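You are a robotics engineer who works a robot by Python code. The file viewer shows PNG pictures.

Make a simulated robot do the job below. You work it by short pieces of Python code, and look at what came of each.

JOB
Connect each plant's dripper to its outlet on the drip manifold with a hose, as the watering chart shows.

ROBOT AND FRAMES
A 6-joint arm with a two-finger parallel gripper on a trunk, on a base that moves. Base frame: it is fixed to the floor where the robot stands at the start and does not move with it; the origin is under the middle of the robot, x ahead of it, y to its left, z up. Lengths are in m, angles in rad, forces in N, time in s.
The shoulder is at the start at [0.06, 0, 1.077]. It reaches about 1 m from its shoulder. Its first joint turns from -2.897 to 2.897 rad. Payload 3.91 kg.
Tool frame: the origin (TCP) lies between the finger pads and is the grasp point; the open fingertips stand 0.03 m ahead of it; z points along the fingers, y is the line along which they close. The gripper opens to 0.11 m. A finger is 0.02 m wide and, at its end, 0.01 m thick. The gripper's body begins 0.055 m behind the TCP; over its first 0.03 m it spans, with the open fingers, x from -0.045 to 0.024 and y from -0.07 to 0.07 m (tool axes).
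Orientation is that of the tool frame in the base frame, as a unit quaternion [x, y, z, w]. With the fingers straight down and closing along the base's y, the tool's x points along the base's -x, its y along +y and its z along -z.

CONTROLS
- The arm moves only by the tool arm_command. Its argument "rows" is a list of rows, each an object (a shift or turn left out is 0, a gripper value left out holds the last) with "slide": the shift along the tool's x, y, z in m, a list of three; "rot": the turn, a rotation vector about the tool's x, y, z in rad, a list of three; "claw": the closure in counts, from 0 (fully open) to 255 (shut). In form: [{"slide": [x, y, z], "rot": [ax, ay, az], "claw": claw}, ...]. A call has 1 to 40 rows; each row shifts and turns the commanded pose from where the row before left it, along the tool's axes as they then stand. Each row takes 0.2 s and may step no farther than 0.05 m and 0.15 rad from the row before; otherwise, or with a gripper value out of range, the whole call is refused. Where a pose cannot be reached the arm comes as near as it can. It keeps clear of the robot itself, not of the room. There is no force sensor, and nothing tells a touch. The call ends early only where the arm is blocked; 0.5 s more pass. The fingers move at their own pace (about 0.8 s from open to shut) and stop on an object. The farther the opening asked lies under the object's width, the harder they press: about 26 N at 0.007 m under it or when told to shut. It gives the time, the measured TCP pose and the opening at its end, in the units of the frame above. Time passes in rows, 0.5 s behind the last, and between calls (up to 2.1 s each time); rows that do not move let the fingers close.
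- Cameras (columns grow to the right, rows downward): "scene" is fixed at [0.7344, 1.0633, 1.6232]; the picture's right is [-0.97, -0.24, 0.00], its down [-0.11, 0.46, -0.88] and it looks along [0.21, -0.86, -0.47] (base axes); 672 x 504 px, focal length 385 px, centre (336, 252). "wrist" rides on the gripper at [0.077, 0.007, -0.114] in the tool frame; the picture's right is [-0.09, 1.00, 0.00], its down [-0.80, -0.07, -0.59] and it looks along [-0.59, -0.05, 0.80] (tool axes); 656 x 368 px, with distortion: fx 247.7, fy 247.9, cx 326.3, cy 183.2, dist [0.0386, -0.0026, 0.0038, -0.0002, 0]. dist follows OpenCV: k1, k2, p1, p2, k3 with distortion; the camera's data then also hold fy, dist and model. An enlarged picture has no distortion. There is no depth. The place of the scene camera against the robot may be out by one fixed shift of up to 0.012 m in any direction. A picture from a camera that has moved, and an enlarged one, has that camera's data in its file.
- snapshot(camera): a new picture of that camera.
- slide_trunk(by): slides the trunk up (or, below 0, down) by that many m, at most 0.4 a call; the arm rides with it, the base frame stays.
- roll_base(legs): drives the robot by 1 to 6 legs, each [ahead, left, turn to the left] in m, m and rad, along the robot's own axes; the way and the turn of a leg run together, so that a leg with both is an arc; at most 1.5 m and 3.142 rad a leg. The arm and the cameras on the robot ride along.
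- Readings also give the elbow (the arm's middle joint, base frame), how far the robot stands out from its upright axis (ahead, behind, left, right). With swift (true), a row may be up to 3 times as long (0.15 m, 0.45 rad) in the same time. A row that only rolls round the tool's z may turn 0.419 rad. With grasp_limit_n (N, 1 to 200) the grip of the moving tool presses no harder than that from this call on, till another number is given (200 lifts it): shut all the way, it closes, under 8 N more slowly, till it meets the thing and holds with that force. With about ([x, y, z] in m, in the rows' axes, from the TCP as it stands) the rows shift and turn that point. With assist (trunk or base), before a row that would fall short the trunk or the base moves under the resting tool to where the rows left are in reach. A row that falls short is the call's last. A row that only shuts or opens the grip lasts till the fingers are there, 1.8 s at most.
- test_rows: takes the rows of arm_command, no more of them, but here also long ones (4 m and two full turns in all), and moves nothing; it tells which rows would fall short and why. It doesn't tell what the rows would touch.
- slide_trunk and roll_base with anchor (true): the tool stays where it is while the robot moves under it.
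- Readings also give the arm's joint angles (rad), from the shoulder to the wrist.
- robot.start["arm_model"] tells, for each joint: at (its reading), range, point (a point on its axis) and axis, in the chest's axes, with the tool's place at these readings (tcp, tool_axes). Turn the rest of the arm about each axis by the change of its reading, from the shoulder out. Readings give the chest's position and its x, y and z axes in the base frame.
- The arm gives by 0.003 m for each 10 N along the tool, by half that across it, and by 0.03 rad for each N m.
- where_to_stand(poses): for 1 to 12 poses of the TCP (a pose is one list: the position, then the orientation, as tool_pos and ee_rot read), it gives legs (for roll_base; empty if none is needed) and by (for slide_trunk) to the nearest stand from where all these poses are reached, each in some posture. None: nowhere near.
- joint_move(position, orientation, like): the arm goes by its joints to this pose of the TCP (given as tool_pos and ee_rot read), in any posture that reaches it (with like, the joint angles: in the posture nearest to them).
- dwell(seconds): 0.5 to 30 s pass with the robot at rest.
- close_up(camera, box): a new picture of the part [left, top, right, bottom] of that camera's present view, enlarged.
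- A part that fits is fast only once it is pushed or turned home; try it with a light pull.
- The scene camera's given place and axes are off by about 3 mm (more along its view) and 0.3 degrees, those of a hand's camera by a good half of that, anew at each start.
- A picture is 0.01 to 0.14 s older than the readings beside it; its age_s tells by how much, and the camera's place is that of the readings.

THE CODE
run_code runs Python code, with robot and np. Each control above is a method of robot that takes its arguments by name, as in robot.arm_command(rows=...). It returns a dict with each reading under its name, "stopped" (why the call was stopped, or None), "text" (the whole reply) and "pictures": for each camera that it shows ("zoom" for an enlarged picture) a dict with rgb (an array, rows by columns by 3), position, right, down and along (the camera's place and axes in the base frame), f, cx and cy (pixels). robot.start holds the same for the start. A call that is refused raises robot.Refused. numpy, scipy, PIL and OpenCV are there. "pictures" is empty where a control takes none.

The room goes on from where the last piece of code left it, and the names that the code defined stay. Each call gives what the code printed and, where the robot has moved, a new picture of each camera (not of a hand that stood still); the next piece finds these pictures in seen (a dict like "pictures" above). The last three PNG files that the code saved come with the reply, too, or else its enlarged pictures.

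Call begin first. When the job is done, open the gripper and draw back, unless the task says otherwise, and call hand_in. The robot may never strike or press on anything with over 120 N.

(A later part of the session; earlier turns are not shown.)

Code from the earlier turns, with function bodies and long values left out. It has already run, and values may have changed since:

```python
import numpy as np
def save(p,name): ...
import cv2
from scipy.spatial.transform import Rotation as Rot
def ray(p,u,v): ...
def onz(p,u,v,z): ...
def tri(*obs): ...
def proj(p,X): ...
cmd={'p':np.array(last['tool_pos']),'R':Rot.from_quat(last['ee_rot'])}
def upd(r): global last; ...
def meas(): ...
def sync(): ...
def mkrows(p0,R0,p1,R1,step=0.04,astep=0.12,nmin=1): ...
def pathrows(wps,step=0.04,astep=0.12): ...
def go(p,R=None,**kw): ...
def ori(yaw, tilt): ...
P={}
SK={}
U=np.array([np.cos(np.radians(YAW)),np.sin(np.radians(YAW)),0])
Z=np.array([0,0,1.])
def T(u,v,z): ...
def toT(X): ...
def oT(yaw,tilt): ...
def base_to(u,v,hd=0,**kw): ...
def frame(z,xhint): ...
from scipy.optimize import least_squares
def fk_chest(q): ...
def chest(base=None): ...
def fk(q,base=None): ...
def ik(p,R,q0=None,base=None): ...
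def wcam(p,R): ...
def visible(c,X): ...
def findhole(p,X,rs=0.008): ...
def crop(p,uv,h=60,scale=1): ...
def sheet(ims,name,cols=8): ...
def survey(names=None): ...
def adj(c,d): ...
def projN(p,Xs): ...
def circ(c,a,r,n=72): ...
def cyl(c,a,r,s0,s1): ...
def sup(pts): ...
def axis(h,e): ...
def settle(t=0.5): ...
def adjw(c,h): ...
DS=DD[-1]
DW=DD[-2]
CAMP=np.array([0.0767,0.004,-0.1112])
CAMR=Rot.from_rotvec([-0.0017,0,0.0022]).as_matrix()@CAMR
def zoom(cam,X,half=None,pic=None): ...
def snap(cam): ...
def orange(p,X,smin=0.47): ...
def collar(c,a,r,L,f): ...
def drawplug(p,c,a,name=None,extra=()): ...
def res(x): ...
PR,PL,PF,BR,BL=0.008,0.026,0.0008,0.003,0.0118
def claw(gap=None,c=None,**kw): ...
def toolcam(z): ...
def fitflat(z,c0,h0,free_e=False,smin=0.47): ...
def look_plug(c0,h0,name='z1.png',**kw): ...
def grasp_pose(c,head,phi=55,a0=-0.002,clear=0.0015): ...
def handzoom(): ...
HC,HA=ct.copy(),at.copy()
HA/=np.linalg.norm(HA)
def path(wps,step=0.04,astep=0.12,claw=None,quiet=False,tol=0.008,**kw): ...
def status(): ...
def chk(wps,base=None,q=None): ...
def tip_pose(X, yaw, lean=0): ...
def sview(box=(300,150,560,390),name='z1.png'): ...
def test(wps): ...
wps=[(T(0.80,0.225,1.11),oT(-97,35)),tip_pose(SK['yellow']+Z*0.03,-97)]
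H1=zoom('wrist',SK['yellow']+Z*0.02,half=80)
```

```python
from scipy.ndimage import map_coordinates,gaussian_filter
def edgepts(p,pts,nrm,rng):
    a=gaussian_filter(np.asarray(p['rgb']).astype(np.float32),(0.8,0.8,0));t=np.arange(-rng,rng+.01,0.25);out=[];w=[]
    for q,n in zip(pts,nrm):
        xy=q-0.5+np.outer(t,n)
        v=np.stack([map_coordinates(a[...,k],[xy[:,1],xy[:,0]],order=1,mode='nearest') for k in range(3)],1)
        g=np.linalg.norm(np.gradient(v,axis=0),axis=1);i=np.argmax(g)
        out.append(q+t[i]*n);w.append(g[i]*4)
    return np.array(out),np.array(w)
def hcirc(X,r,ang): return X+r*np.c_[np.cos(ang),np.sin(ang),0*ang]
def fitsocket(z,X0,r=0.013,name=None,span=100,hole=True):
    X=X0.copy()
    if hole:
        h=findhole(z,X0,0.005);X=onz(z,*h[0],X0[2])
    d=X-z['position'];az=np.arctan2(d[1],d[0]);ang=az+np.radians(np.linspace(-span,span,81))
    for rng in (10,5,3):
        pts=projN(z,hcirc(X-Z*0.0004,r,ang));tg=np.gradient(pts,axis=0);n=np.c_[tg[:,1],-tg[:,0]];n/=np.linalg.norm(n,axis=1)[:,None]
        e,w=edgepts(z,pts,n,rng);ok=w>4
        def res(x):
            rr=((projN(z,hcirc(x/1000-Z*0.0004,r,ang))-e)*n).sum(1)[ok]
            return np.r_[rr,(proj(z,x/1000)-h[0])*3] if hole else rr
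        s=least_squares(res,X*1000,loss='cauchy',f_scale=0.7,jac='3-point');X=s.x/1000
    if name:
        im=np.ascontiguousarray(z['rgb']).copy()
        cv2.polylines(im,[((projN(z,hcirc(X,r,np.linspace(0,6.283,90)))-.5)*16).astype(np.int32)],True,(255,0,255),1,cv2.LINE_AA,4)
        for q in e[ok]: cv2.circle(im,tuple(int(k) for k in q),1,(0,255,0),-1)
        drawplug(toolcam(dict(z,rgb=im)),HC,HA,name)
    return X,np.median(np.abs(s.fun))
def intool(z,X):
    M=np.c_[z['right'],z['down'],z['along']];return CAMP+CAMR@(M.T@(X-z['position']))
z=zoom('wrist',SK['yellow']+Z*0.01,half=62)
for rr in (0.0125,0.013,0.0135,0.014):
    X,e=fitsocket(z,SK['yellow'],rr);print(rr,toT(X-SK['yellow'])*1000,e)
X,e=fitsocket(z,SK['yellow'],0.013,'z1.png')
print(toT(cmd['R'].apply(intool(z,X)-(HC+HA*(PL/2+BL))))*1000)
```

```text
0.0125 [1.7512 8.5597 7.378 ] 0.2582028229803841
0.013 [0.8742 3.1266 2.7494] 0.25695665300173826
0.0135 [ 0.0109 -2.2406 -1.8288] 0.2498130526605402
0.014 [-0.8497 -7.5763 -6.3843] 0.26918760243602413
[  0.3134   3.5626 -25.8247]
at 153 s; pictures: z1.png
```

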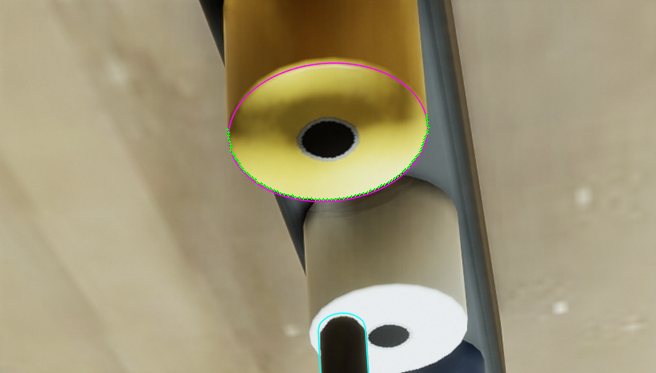

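```python
dV=(SK['red']-SK['blue']);dV[2]=0;dV/=np.linalg.norm(dV)
hs=[];ims=[]
for n,k in (('red',1),('yellow',0),('white',-1)):
    zz=zoom('wrist',SK[n]);h=findhole(zz,SK[n],0.004);hs.append((zz,h[0],k));ims.append(crop(zz,h[0]));print(h[1])
s=least_squares(lambda x:np.concatenate([proj(zz,x/1000+dV*0.05*k)-h for zz,h,k in hs]),SK['yellow']*1000)
print(toT(s.x-SK['yellow']*1000),s.fun)
sheet(ims,'z1.png',3)
# radius from the far scene camera
for n in ('red','blue','pepper','lettuce','tomato'):
    zz=zoom('scene',SK[n]);o=[]
    for rr in (0.0125,0.013,0.0135):
        d=SK[n]-zz['position'];az=np.arctan2(d[1],d[0]);ang=az+np.radians(np.linspace(-100,100,61))
        pts=projN(zz,hcirc(SK[n]-Z*0.0004,rr,ang));tg=np.gradient(pts,axis=0);nn=np.c_[tg[:,1],-tg[:,0]];nn/=np.linalg.norm(nn,axis=1)[:,None]
        e,w=edgepts(zz,pts,nn,3)
        s2=least_squares(lambda x:((projN(zz,hcirc(SK[n]-Z*0.0004,x[0]/1000,ang))+x[1:]-e)*nn).sum(1),[13,0.1,0.1],loss='cauchy',f_scale=0.5);o.append(s2.x[0])
    print(n,np.array(o))
```

```text
[0.008  0.0086]
[0.0084 0.0116]
[0.0058 0.0115]
[-0.5174 -1.7413 -2.0013] [-4.8315 -0.7137 -0.3121  8.2524  8.6984 -9.1899]
red [13.2394 13.2478 13.2618]
blue [12.794  12.5969 12.822 ]
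pepper [13.1688 13.1798 13.1724]
lettuce [11.4722 11.7705 12.0425]
tomato [13.3162 13.3142 13.3304]
at 153 s; pictures: z1.png
```

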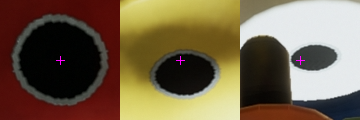

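```python
HR=0.0036
def fithole(z,X0,rs=0.005):
    # coarse: best dark-inside, bright-ring match; fine: edge fit
    g=gaussian_filter(np.asarray(z['rgb']).astype(np.float32).mean(2),1.0)
    ang=np.linspace(0,2*np.pi,48,endpoint=False);u0=proj(z,X0)
    a=projN(z,hcirc(X0,HR*0.8,ang))-u0;b=projN(z,hcirc(X0,HR*1.1,ang))-u0
    s_=z['f']/np.linalg.norm(X0-z['position']);k=int(rs*s_);gx,gy=np.meshgrid(np.arange(-k,k+1,1.0),np.arange(-k,k+1,1.0));C=np.c_[gx.ravel(),gy.ravel()]+u0-0.5
    def smp(o): Q=C[:,None,:]+o[None];return map_coordinates(g,[Q[...,1],Q[...,0]],order=1,mode='nearest')
    sc=np.percentile(np.log(smp(b)+10)-np.log(smp(a)+10),35,axis=1);X=onz(z,*(C[np.argmax(sc)]+0.5),X0[2]);r=HR
    for rng in (3,2):
        pts=projN(z,hcirc(X,r,ang));tg=np.roll(pts,-1,0)-np.roll(pts,1,0);n=np.c_[tg[:,1],-tg[:,0]];n/=np.linalg.norm(n,axis=1)[:,None]
        e,w=edgepts(z,pts,n,rng)
        s=least_squares(lambda x:((projN(z,hcirc(np.r_[x[:2]/1000,X[2]],x[2]/1000,ang))-e)*n).sum(1),np.r_[X[:2],r]*1000,loss='cauchy',f_scale=0.5)
        X=np.r_[s.x[:2]/1000,X[2]];r=s.x[2]/1000
    return proj(z,X),r
hs=[];ims=[]
for n,k in (('red',1),('yellow',0),('white',-1)):
    zz=zoom('wrist',SK[n]);h=fithole(zz,SK[n]);hs.append((zz,h[0],k));ims.append(crop(zz,h[0]));print(h[1])
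s=least_squares(lambda x:np.concatenate([proj(zz,x/1000+dV*0.05*k)-h for zz,h,k in hs]),SK['yellow']*1000)
print(toT(s.x-SK['yellow']*1000),s.fun)
sheet(ims,'z2.png',3)
findhole_old=findhole
def findhole(p,X,rs=0.005): return fithole(p,X,rs)
for rr in (0.013,0.0132,0.0133,0.0134):
    X,e=fitsocket(z,SK['yellow'],rr,'z1.png');print(rr,toT(X-SK['yellow'])*1000,e,toT(cmd['R'].apply(intool(z,X)-(HC+HA*(PL/2+BL))))*1000)
```

```text
0.0035411255057827907
0.0035196434468717543
0.0034486975688568498
[ 0.2791 -0.3029  0.1959] [-0.0104  0.0502  0.0673 -0.1954 -0.0671  0.1604]
0.013 [0.8545 2.9824 2.6427] 0.25209095858999897 [  0.2945   3.418  -25.931 ]
0.0132 [0.5076 0.8408 0.8137] 0.252282486564818 [ -0.0421   1.27   -27.7543]
0.0133 [ 0.3312 -0.2637 -0.1263] 0.24567509228589976 [ -0.2132   0.1622 -28.6915]
0.0134 [ 0.1475 -1.3947 -1.0867] 0.2495155866888099 [ -0.3915  -0.972  -29.6489]
at 153 s; pictures: z2.png, z1.png
```

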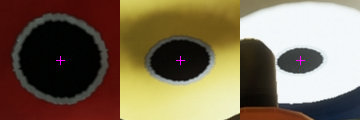

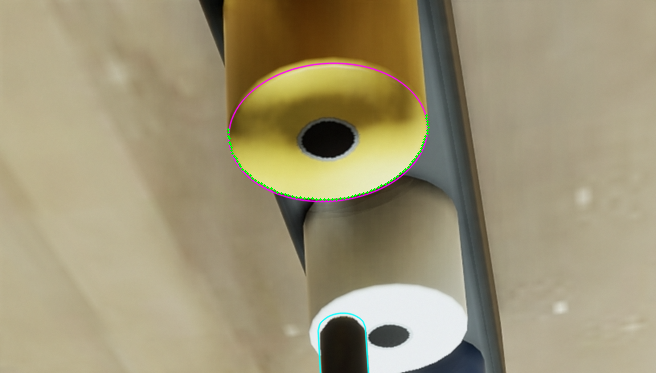

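```python
HR=0.0035;SR=0.0133
def offs(n,name='z1.png',half=55,dz=0.008):
    z=zoom('wrist',SK[n]+Z*dz,half=half);X,e=fitsocket(z,SK[n],SR,name)
    d=cmd['R'].apply(intool(z,X)-(HC+HA*(PL/2+BL)));print('hole - tip (mm)',toT(d)*1000,'fit',round(e,2),'vs map',toT(X-SK[n])*1000);return d
d=np.array(T(-0.0002,0.0002,-0.0287))
go(cmd['p']+d+Z*0.008,step=0.006);settle()
d=offs('yellow');save(zoom('scene',SK['yellow']),'z2.png')
```

```text
t 154.2 pos [0.8033 0.226  0.9635] err [-0.0433 -0.6269 -1.3717] aerr [-0.0009 -0.0036 -0.0061] gap 0.0144 q [-0.443, 0.995, 0.0, 1.185, -0.518, 1.351, 2.358]
hole - tip (mm) [ 0.7365 -0.0186 -8.407 ] fit 0.44 vs map [-0.164  -0.7356 -0.0801]
at 155 s; pictures: scene, wrist, z1.png, z2.png
```

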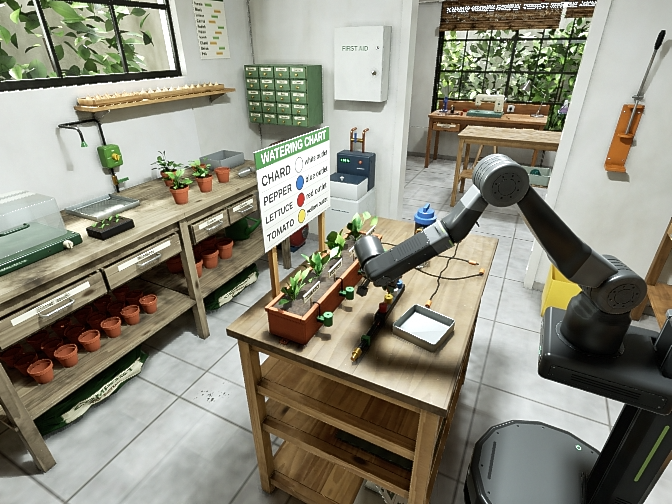

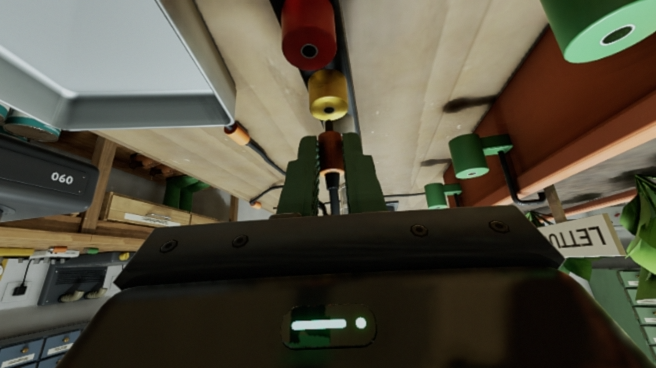

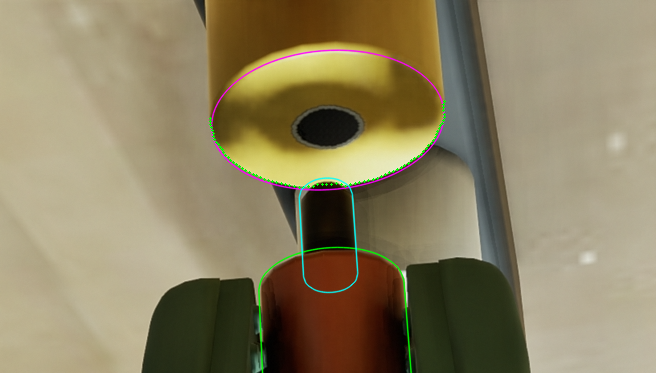

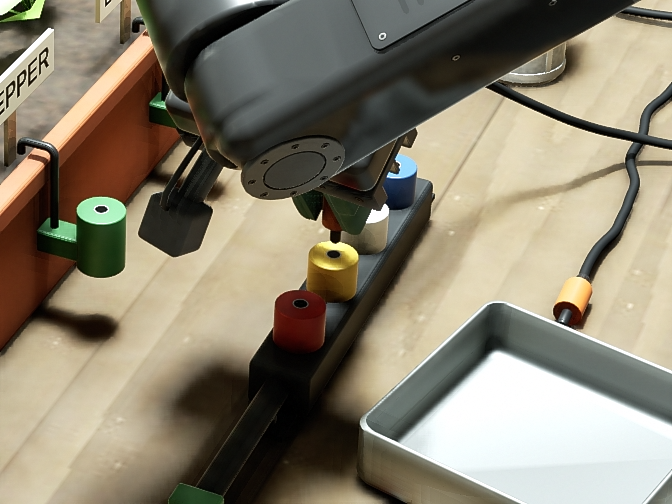

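```python
top=cmd['p']+d+T(0.0001,0,0)   # tool position with the tip at the mouth
go(top+Z*0.003,step=0.003,quiet=True)
go(top-Z*0.004,step=0.0015);settle()
z=zoom('wrist',SK['yellow']+Z*0.008);drawplug(toolcam(z),HC,HA,'z1.png');save(zoom('scene',SK['yellow']),'z2.png')
```

```text
t 156.9 pos [0.8028 0.2254 0.9531] err [-1.4494 -1.253   0.6353] aerr [ 0.0011  0.0001 -0.0075] gap 0.0145 q [-0.442, 1.014, 0.0, 1.183, -0.52, 1.34, 2.365]
at 158 s; pictures: scene, wrist, z1.png, z2.png
```

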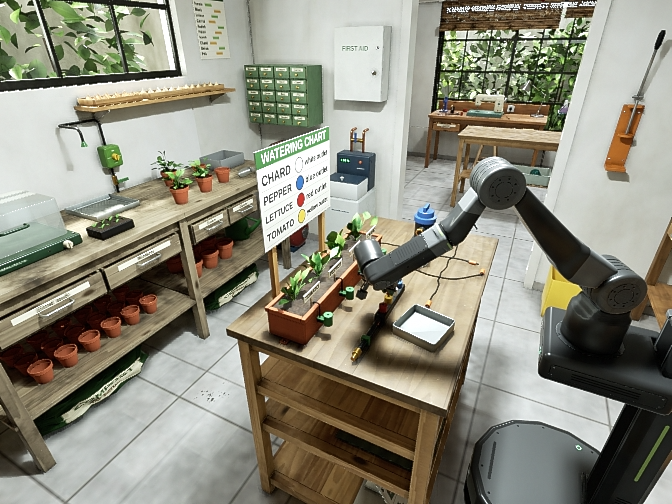

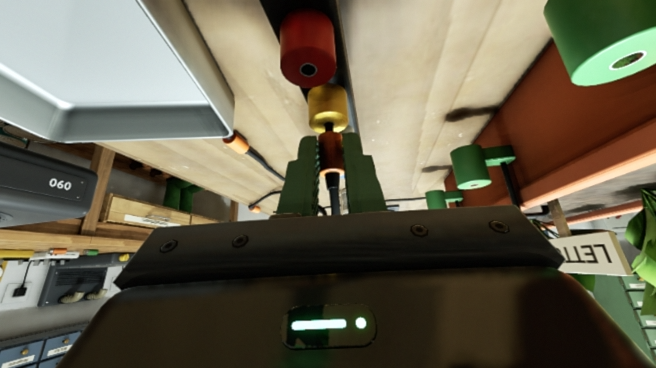

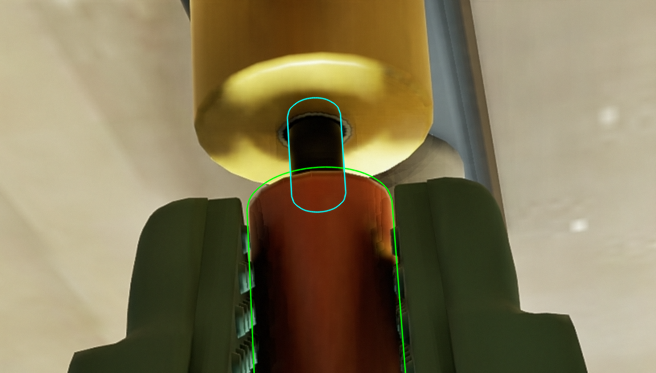

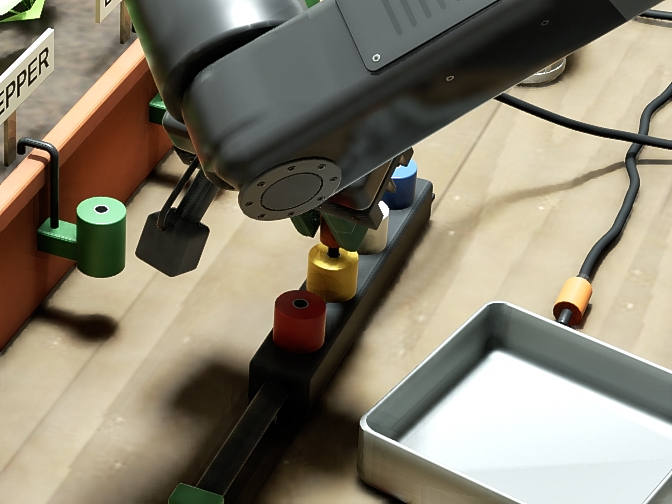

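```python
def ins_view(n,name='z1.png'):
    z=zoom('wrist',SK[n]+Z*0.008);drawplug(toolcam(z),HC,HA,name);return z
go(top-Z*0.008,step=0.001);settle()
z=ins_view('yellow');save(zoom('scene',SK['yellow']),'z2.png')
```

```text
t 158.8 pos [0.8037 0.2265 0.9492] err [-0.4826 -0.1061  0.7353] aerr [-0.003   0.0049 -0.009 ] gap 0.0145 q [-0.443, 1.025, 0.0, 1.18, -0.525, 1.339, 2.37]
at 159 s; pictures: scene, wrist, z1.png, z2.png
```

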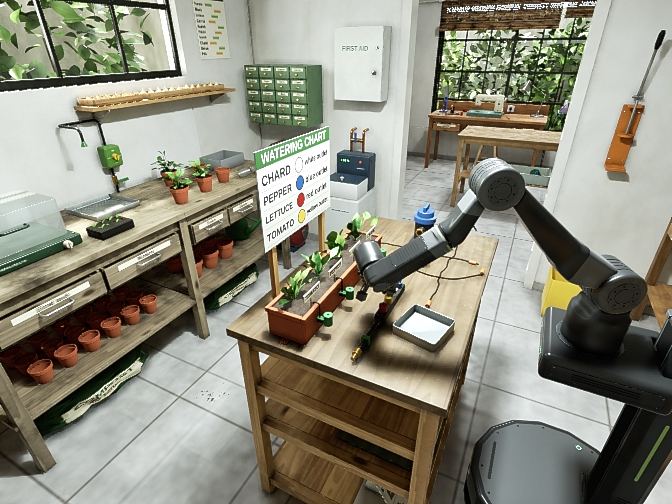

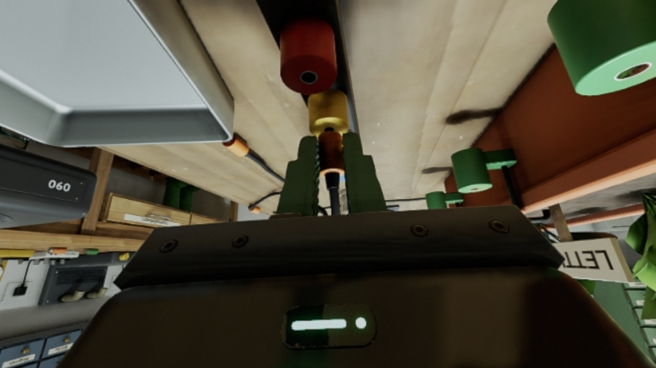

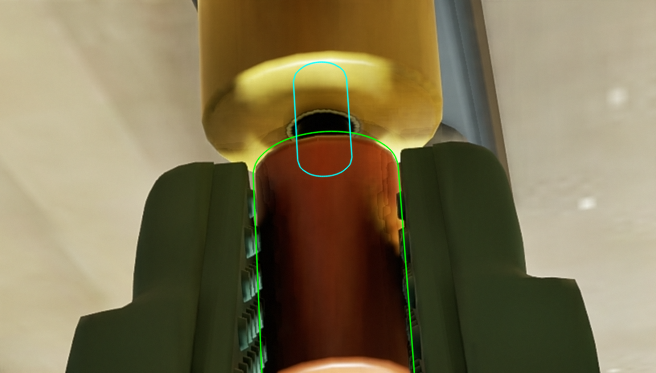

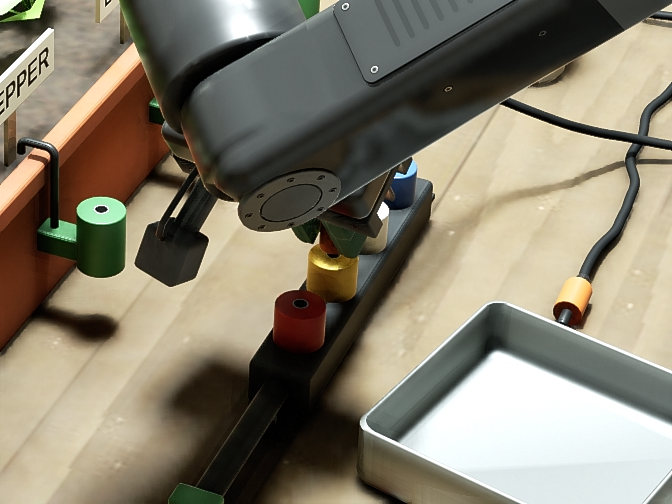

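```python
def depth(n,ref):
    z=zoom('wrist',SK[ref]);h,_=fithole(z,SK[ref],0.005)
    zt=toolcam(z);o,dd=ray(zt,*h);R=cmd['R'];tip=HC+HA*(PL/2+BL)
    # the reference hole lies at a known level offset from the barb's axis
    off=SK[ref]-SK[n];o=R.apply(o-tip);dd=R.apply(dd);t=((off-o)[:2]@dd[:2])/(dd[:2]@dd[:2]);X=o+t*dd
    return X[2]-off[2]
print(depth('yellow','red'))
for dd in (0.011,0.013,0.015):
    go(top-Z*dd,step=0.001,quiet=True);settle();print(dd,depth('yellow','red'),(meas()[0]-cmd['p'])[2])
    ins_view('yellow',f'z{int(dd*1000)}.png')
```

```text
0.007456904149275204
0.011 0.008293879173958282 0.0019353261431162005
0.013 0.009683213038173474 0.0022353261431161675
0.015 0.012213549244461844 0.004035326143116191
at 163 s; pictures: scene, wrist, z11.png, z13.png, z15.png
```

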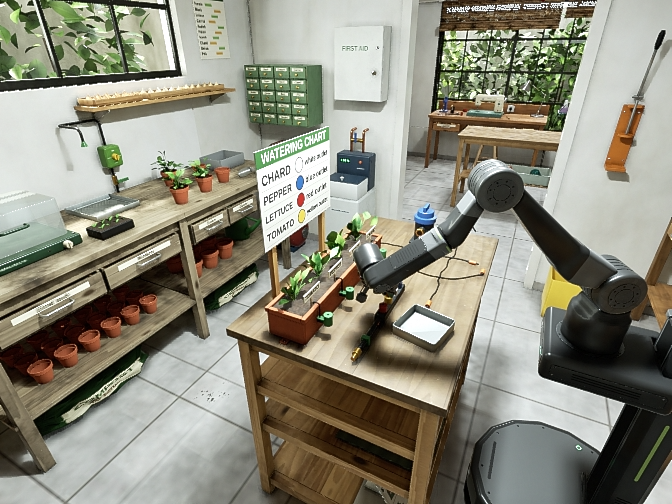

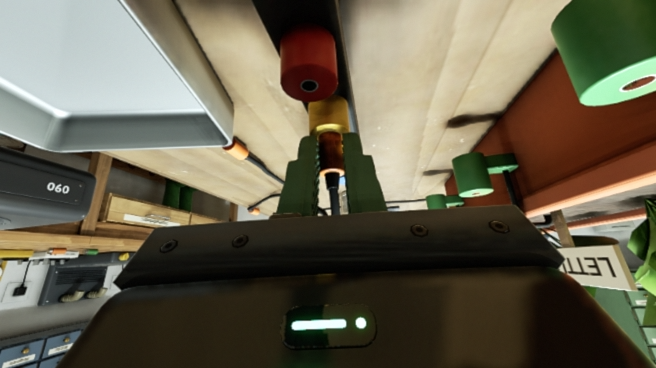

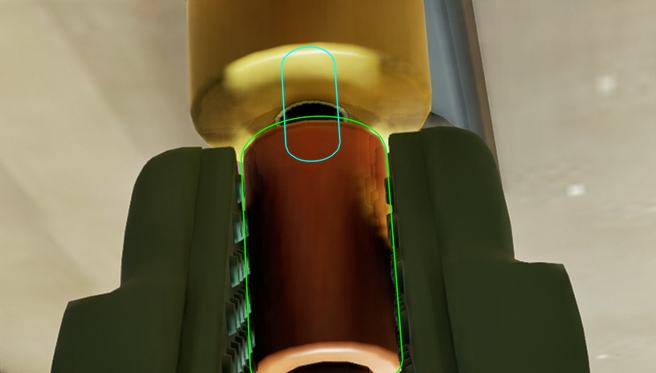

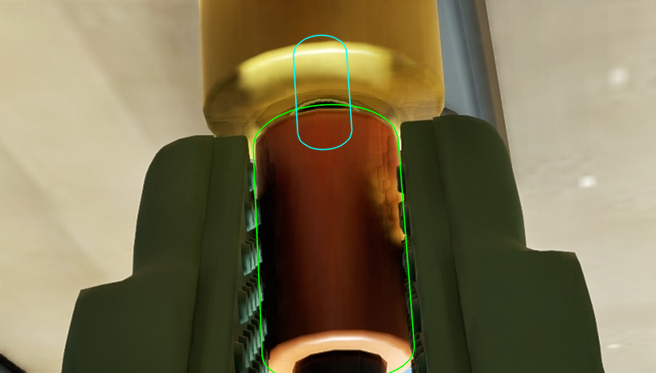

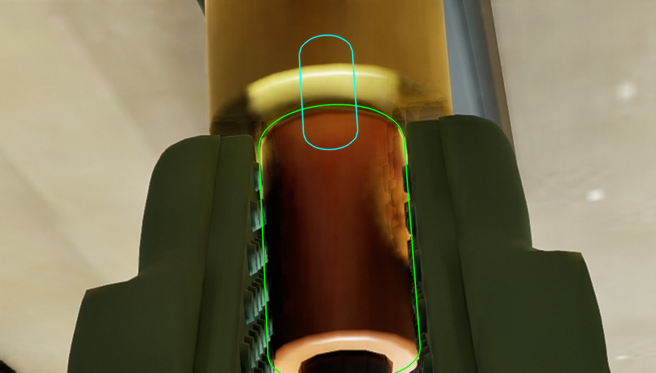

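```python
for dd,nm in ((0.017,'z1.png'),(0.0125,'z2.png'),(0.0105,'z3.png')):
    go(top-Z*dd,step=0.001,quiet=True);settle();print(dd,depth('yellow','red'),(meas()[0]-cmd['p'])[2])
    ins_view('yellow',nm)
```

```text
0.017 0.01333593197037708 0.0027353261431162235
0.0125 0.013124421035017958 -0.001664673856883847
0.0105 0.012767377835761595 -0.00356467385688386
at 168 s; pictures: scene, wrist, z1.png, z2.png, z3.png
```

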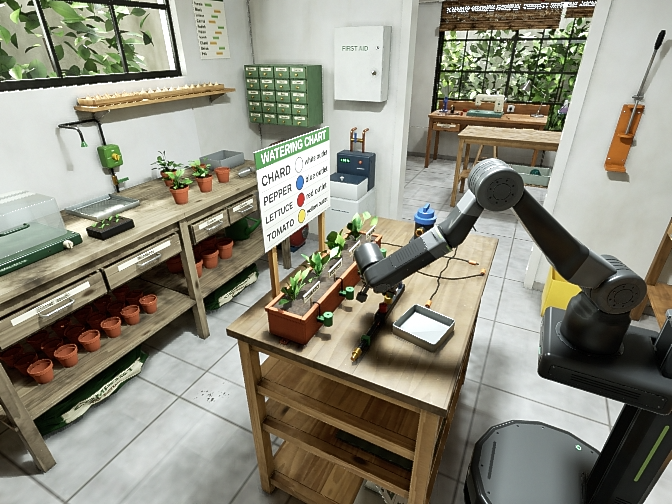

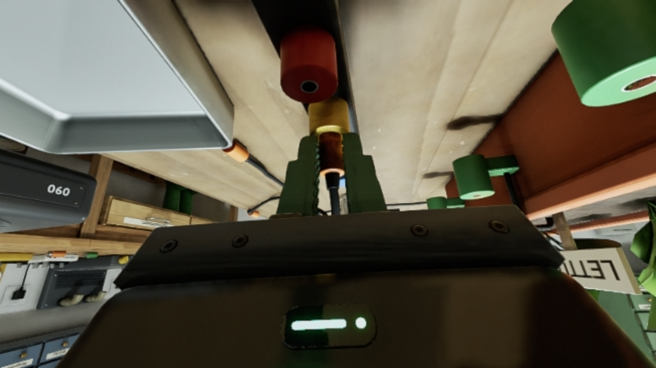

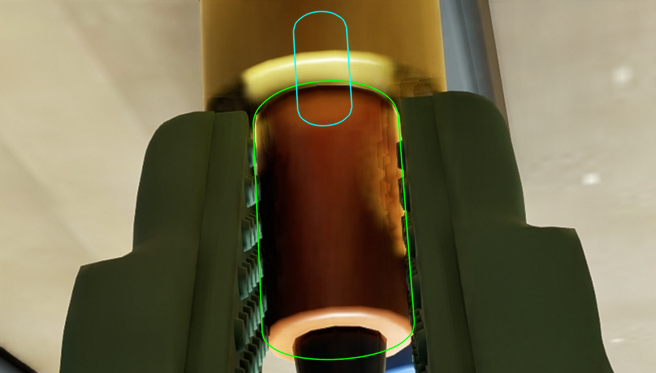

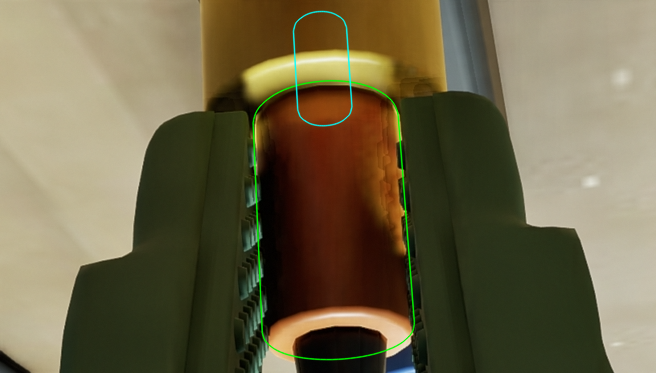

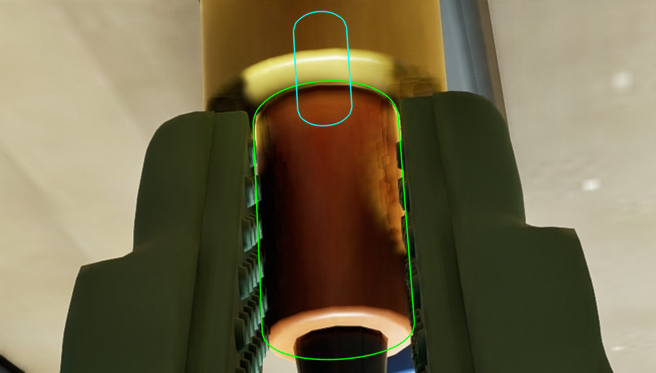

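```python
for dd,nm in ((0.0195,'z1.png'),(0.0135,'z2.png')):
    go(top-Z*dd,step=0.0015,quiet=True);settle();print(dd,depth('yellow','red'),(meas()[0]-cmd['p'])[2])
    ins_view('yellow',nm)
claw(0.036)
go(cmd['p']+cmd['R'].apply([0.012,0,-0.03]),step=0.008);settle()
save(zoom('wrist',SK['yellow']+Z*0.012),'z3.png')
```

```text
0.0195 0.013558201780633522 0.005135326143116181
0.0135 0.013071318338078355 -0.0007646738568838352
gap 0.0352 None
t 173.7 pos [0.8066 0.2527 0.9601] err [-0.9089 -0.7798 -0.4682] aerr [ 0.0001 -0.0029 -0.0082] gap 0.0352 q [-0.478, 1.026, 0.0, 1.129, -0.503, 1.389, 2.374]
at 174 s; pictures: scene, wrist, z1.png, z2.png, z3.png
```

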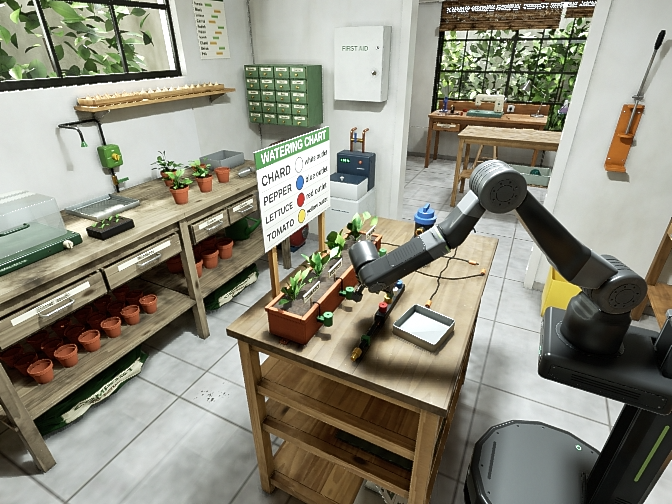

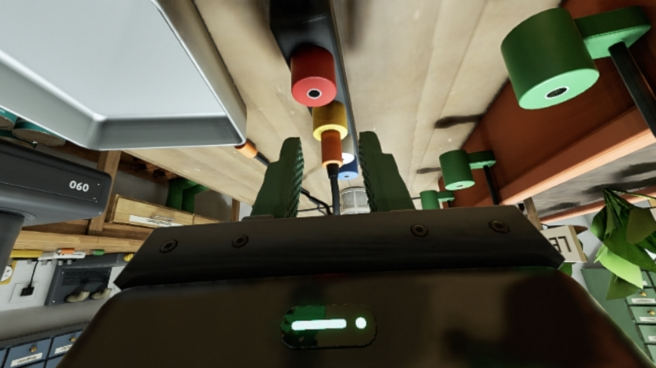

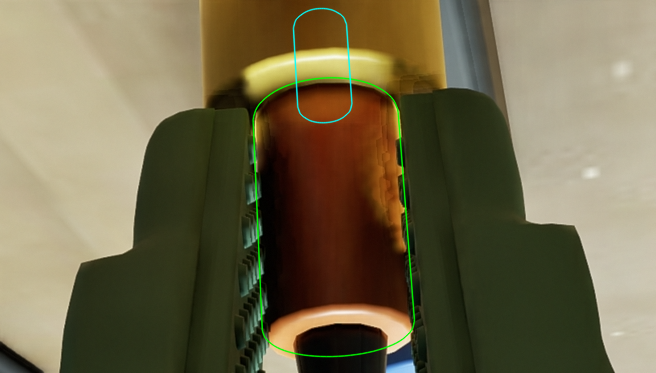

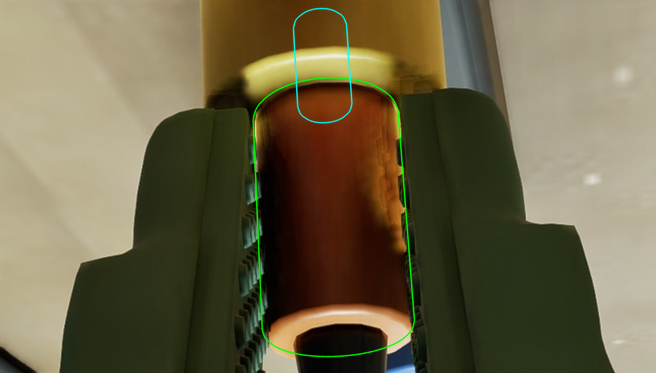

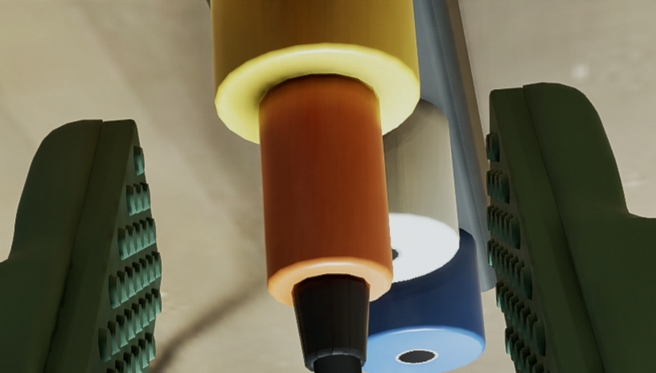

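```python
wps=[(cmd['p']+T(0,0.02,0.12),None),(T(0.72,0.1,1.2),oT(-30,10)),(T(0.66,-0.08,1.15),oT(20,-15))]
if test(wps): path(wps,step=0.03);settle();sview(name='z1.png')
```

```text
9 every row is in reach
t 180.2 pos [ 0.6586 -0.0813  1.1471] err [-1.4238 -1.3373 -2.9   ] aerr [ 0.0008 -0.0006 -0.0093] gap 0.0352 q [0.257, 0.518, 0.0, 1.306, -0.145, 1.534, -0.579]
at 181 s; pictures: scene, wrist, z1.png
```

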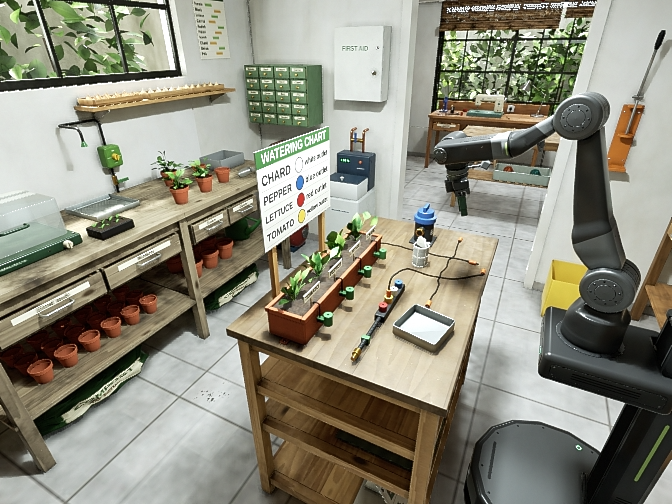

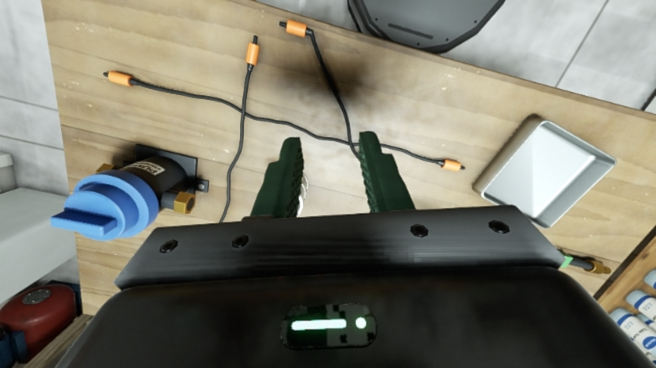

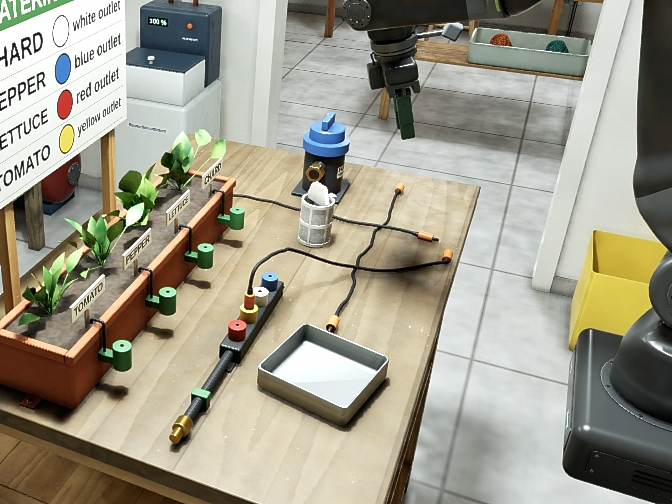

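```python
w=snap('wrist');c0=onz(w,296,29,0.869);print(toT(c0))
cc,hh,ct,at=look_plug(c0,-90,'z1.png',free_e=True)
save(zoom('scene',c0),'z2.png')
```

```text
[ 0.5567 -0.1616  0.869 ]
plug [ 0.5562 -0.1603  0.8724] head -89.2 el 0.7 rms 0.28 | by cmd [ 0.5589 -0.1596  0.874 ] -88.7 | tool [ 46.6276 -40.2392 298.2703] [ 0.3126 -0.9474  0.0697]
at 181 s; pictures: z1.png, z2.png
```

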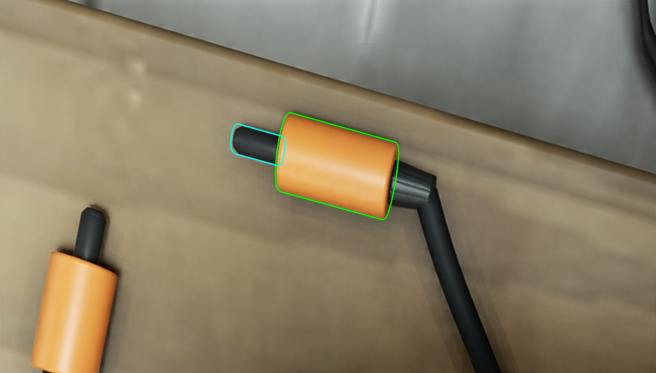

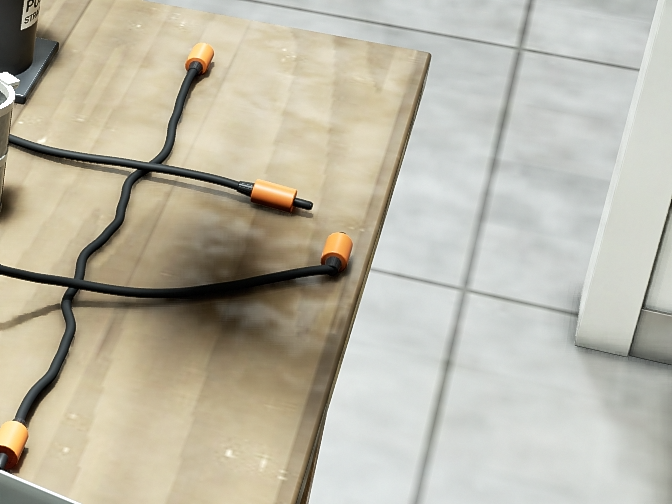

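```python
c0=T(0.557,-0.160,0.868);h0=-89
gp,gR=grasp_pose(c0,h0)
wps=[(gp+Z*0.14,oT(60,-35)),(gp+Z*0.08,gR),(gp+Z*0.02,gR)]
chk(wps)
if test(wps):
    path(wps,step=0.025,claw=160);settle()
    cc,hh,ct,at=look_plug(c0,h0,free_e=True)
```

```text
[ 0.557 -0.139  1.027] q [ 0.29  0.55  0.    1.87 -0.72  1.01 -0.86] err 0.0000 margin 0.61 dq 0.24
[ 0.557 -0.139  0.967] q [ 0.34  0.72  0.    2.21 -1.78  0.9  -0.25] err 0.0000 margin 0.44 dq 0.40
[ 0.557 -0.139  0.907] q [ 0.37  0.9   0.    2.19 -1.92  0.94 -0.06] err 0.0000 margin 0.46 dq 0.20
6 every row is in reach
t 184.3 pos [ 0.5518 -0.1393  0.9049] err [-4.848  -0.1817 -1.9988] aerr [-0.0016 -0.0053 -0.0097] gap 0.0415 q [0.374, 0.904, 0.0, 2.201, -1.936, 0.949, -0.033]
plug [ 0.5566 -0.161   0.8687] head -89.4 el 2.1 rms 1.58 | by cmd [ 0.5611 -0.1607  0.8687] -89.0 | tool [-18.9024  -4.0713  39.6543] [ 0.6029 -0.0006  0.7979]
at 185 s; pictures: scene, wrist, z1.png
```

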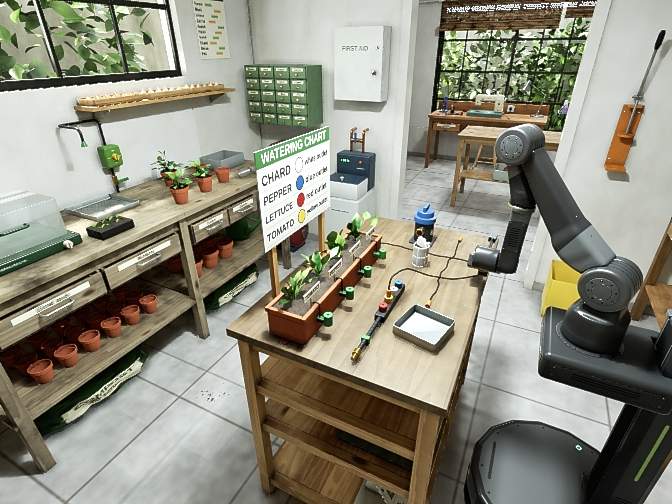

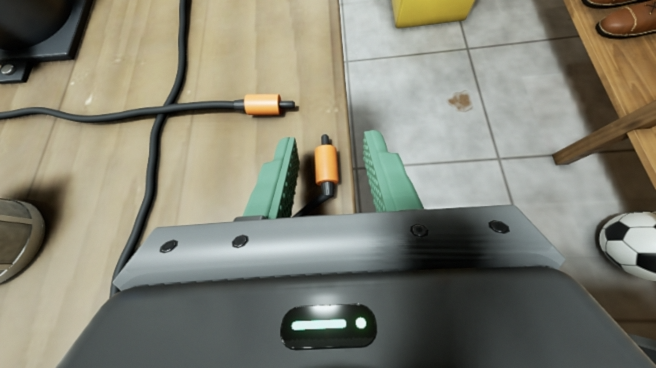

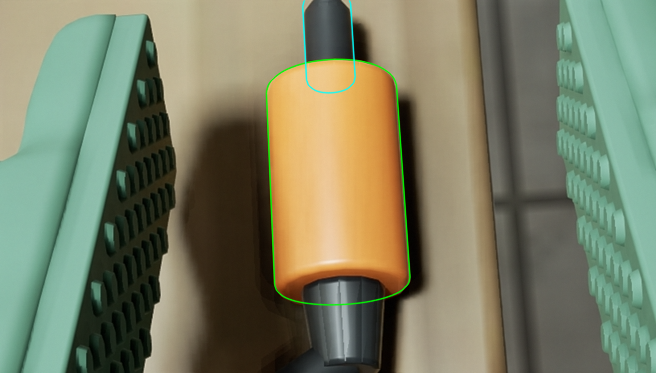

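```python
def blend(g=0.5):
    p,R=meas();cmd['p']=cmd['p']+g*(p-cmd['p']);cmd['R']=Rot.from_rotvec(g*(R*cmd['R'].inv()).as_rotvec())*cmd['R']
blend(0.8)
cc,hh,ct,at=look_plug(c0,h0)
gp,gR=grasp_pose(cc,hh,clear=0.002)
go(gp+Z*0.01,gR,step=0.007,quiet=True);go(gp,gR,step=0.005);settle()
cc2,hh2,ct,at=look_plug(c0,h0,free_e=True)
print('axis above corner',(ct-np.array([-0.01,0,0.03]))@gR.inv().apply(Z))
```

```text
plug [ 0.5566 -0.161   0.8688] head -89.3 el 0.1 rms 1.79 | by cmd [ 0.5571 -0.1607  0.8677] -89.4 | tool [-18.8015  -4.0648  39.53  ] [ 0.5745 -0.0012  0.8186]
t 186.4 pos [ 0.5571 -0.1406  0.8871] err [ 0.2423 -0.6788  0.0496] aerr [-0.0039  0.0033  0.0005] gap 0.0415 q [0.37, 0.96, 0.0, 2.173, -1.948, 0.962, -0.01]
plug [ 0.5561 -0.1616  0.867 ] head -89.5 el 1.3 rms 1.22 | by cmd [ 0.5563 -0.1606  0.8672] -89.5 | tool [-4.3341  0.7601 28.3332] [0.5892 0.0023 0.8081]
axis above corner 0.005597277130021648
at 187 s; pictures: scene, wrist, z1.png
```

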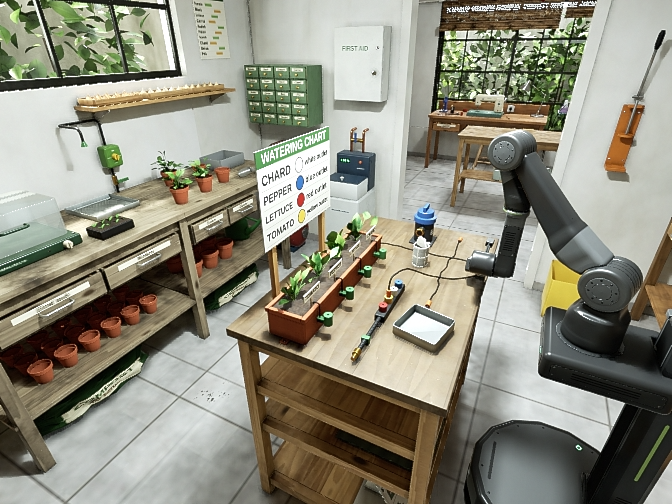

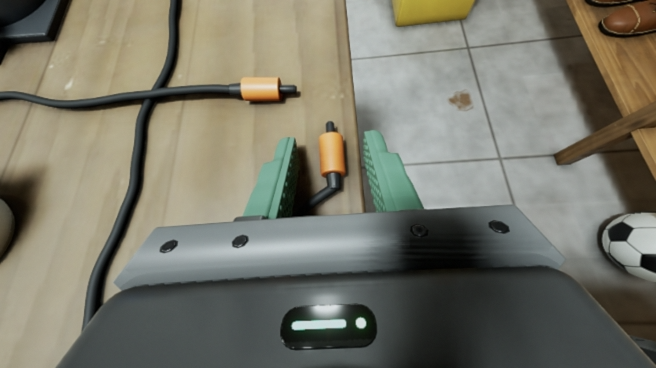

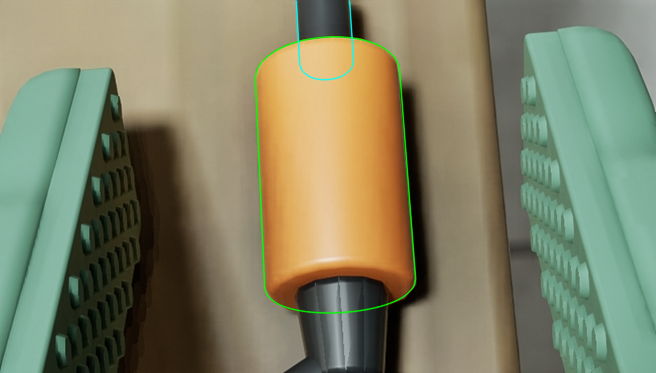

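```python
go(cmd['p']-Z*0.001+cmd['R'].apply([0,0.0005,0]),step=0.002,quiet=True);settle()
cc2,hh2,ct,at=look_plug(c0,h0,free_e=True)
claw(0.022);claw(c=255);settle()
HC,HA=ct.copy(),at.copy();HC[1]=0;HA[1]=0;HA/=np.linalg.norm(HA)
H0=handzoom();drawplug(toolcam(H0),HC,HA,'z1.png')
go(cmd['p']+Z*0.04+U*0.01,step=0.01);settle()
H1=handzoom();drawplug(toolcam(H1),HC,HA,'z2.png')
```

```text
plug [ 0.5559 -0.1618  0.8675] head -89.4 el 1.8 rms 1.16 | by cmd [ 0.5554 -0.161   0.867 ] -89.3 | tool [-3.5226  1.2322 28.1463] [ 0.5949 -0.0017  0.8038]
gap 0.0227 None
gap 0.0144 None
t 191.4 pos [ 0.568  -0.1382  0.9268] err [1.6777 1.7486 0.7496] aerr [ 0.0006  0.0034 -0.0015] gap 0.0144 q [0.333, 0.843, 0.0, 2.169, -1.826, 0.925, -0.157]
at 192 s; pictures: scene, wrist, z1.png, z2.png
```

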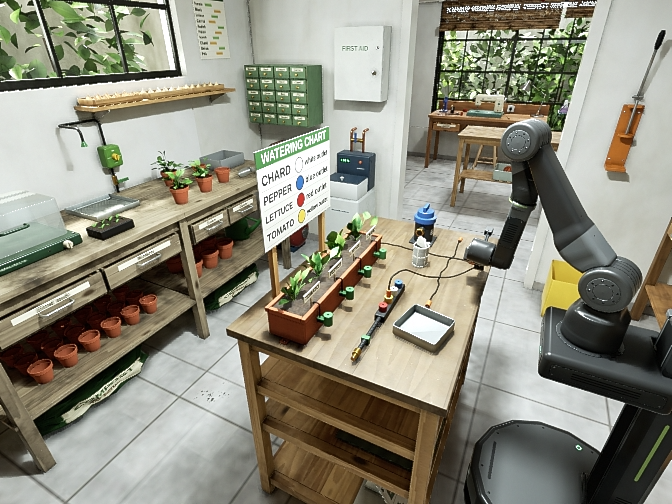

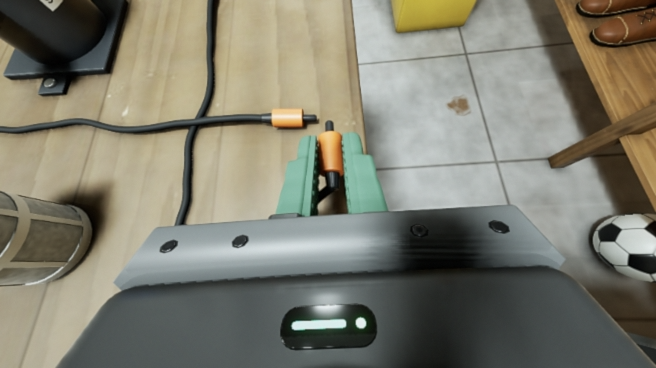

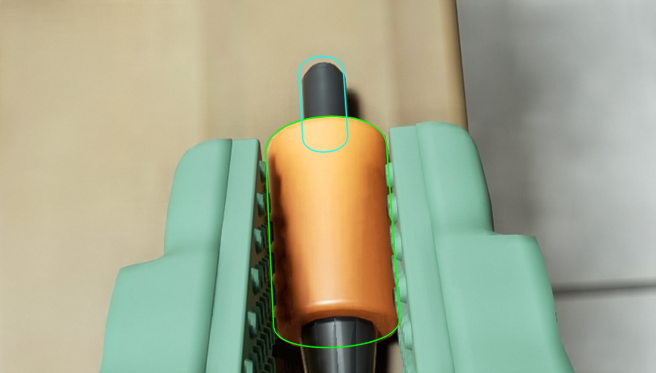

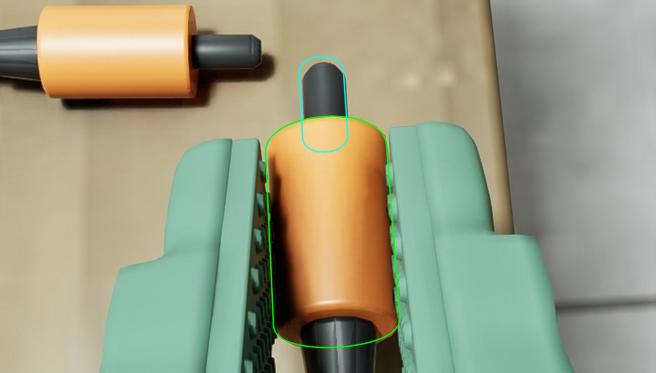

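```python
HA=np.array([np.sin(np.radians(35.5)),0,np.cos(np.radians(35.5))])
szc=adj(P['sz'],DS);wb=adjw(P['w2zb'],DW)
for a,b in (((213,257),(508,198)),((267,204),(400,206)),((216,341),(533,129))):
    X,e=tri((szc,*a),(wb,*b));print(toT(X),e)
wps=[(T(0.61,-0.06,1.06),oT(80,-10)),(T(0.60,0.12,1.14),oT(25,30)),(T(0.66,0.33,1.16),oT(-25,35))]
chk(wps+[(T(0.8,0.43,1.13),oT(-45,35)),tip_pose(SK['tomato']+Z*0.03,-45)])
if test(wps):
    path(wps[:2],step=0.02,astep=0.08);sview(name='z1.png')
    path(wps[2:],step=0.02,astep=0.08);sview(name='z2.png')
```

```text
[0.9681 0.454  1.0099] [0.0004 0.0004]
[0.9685 0.3615 1.0091] [0.0004 0.0004]
[0.9478 0.4859 0.9509] [0.0018 0.0018]
[ 0.61 -0.06  1.06] q [ 0.22  0.41  0.    1.74 -0.21  0.99 -1.5 ] err 0.0000 margin 0.52 dq 0.51
[0.6  0.12 1.14] q [-0.04  0.02  0.    1.91  0.29  0.74 -0.56] err 0.0000 margin 0.74 dq 0.27
[0.66 0.33 1.16] q [-0.79  0.32  0.    1.73 -0.7   0.99  1.59] err 0.0000 margin 0.68 dq 0.73
[0.8  0.43 1.13] q [-0.76  0.8   0.    1.06 -0.64  1.32  1.72] err 0.0000 margin 0.69 dq 0.38
[0.902 0.422 1.011] q [-0.65  1.11  0.    0.83 -0.67  1.2   1.68] err 0.0000 margin 0.77 dq 0.16
10 every row is in reach
t 198.3 pos [0.6023 0.1199 1.1407] err [ 2.2749 -0.1458  0.7   ] aerr [-0.0017  0.0047  0.0039] gap 0.0144 q [-0.04, 0.026, 0.0, 1.901, 0.29, 0.75, -0.571]
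t 201.5 pos [0.6656 0.3295 1.1592] err [ 5.6431 -0.5183 -0.8   ] aerr [-0.0017 -0.0033  0.0007] gap 0.0144 q [-0.78, 0.323, 0.0, 1.726, -0.707, 0.979, 1.587]
at 202 s; pictures: scene, wrist, z1.png, z2.png
```

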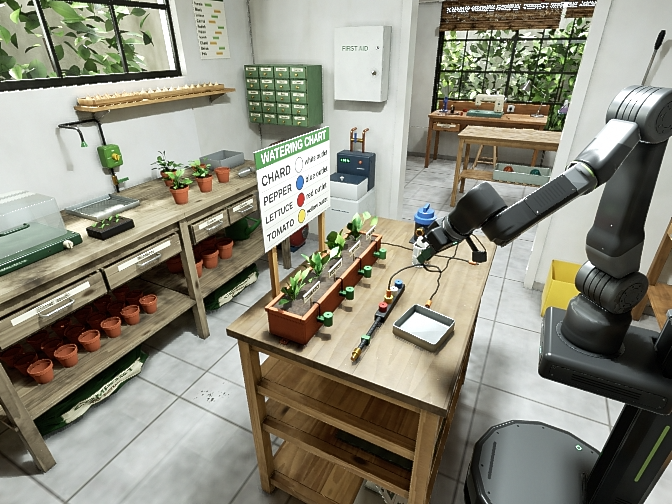

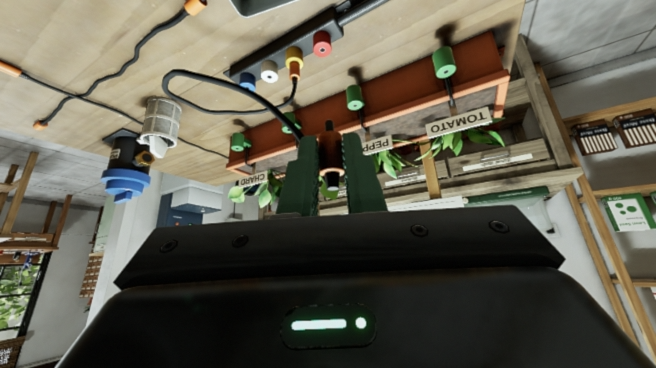

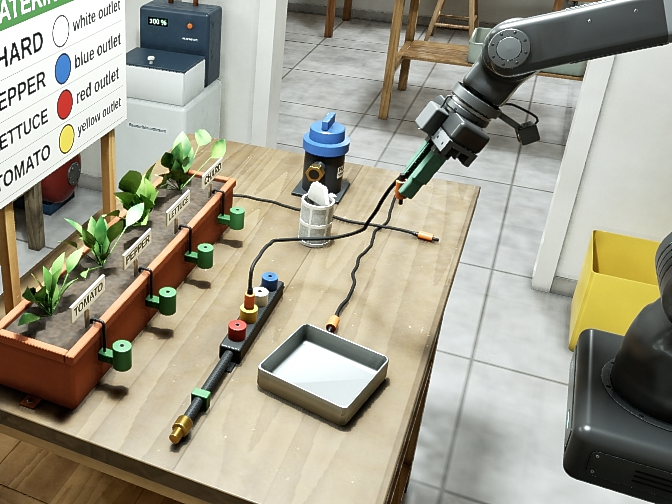

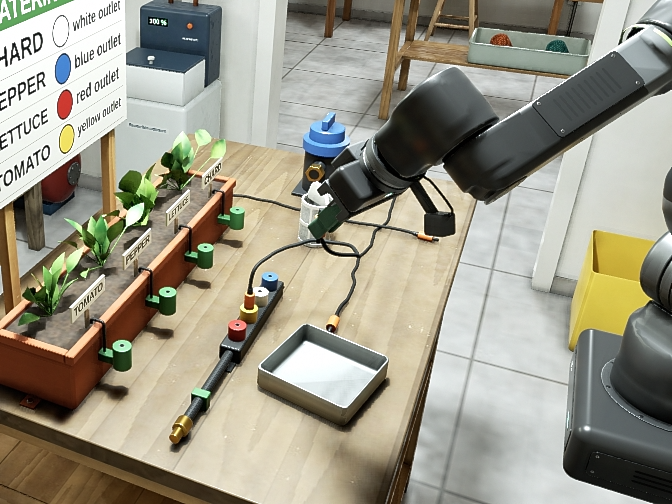

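```python
blend(0.8)
wps=[(T(0.63,0.45,1.12),oT(-35,35)),(T(0.68,0.56,1.08),oT(-45,35))]
chk(wps)
if test(wps):
    path(wps[:1],step=0.015,astep=0.08);sview(name='z1.png')
    path(wps[1:],step=0.015,astep=0.08);sview(name='z2.png')
```

```text
[0.63 0.45 1.12] q [-1.02  0.54  0.    1.53 -0.66  1.19  1.92] err 0.0000 margin 0.82 dq 0.19
[0.68 0.56 1.08] q [-1.04  0.87  0.    1.07 -0.6   1.41  1.99] err 0.0000 margin 0.60 dq 0.25
4 every row is in reach
t 203.8 pos [0.6269 0.4514 1.1214] err [-3.0741  1.3969  1.4   ] aerr [-0.0002  0.0041  0.0014] gap 0.0144 q [-1.021, 0.536, 0.0, 1.541, -0.661, 1.196, 1.918]
t 206.5 pos [0.6756 0.5605 1.0803] err [-4.3798  0.5483  0.3   ] aerr [-0.0018  0.0045  0.0047] gap 0.0144 q [-1.047, 0.86, 0.0, 1.087, -0.595, 1.401, 1.99]
at 206 s; pictures: scene, wrist, z1.png, z2.png
```

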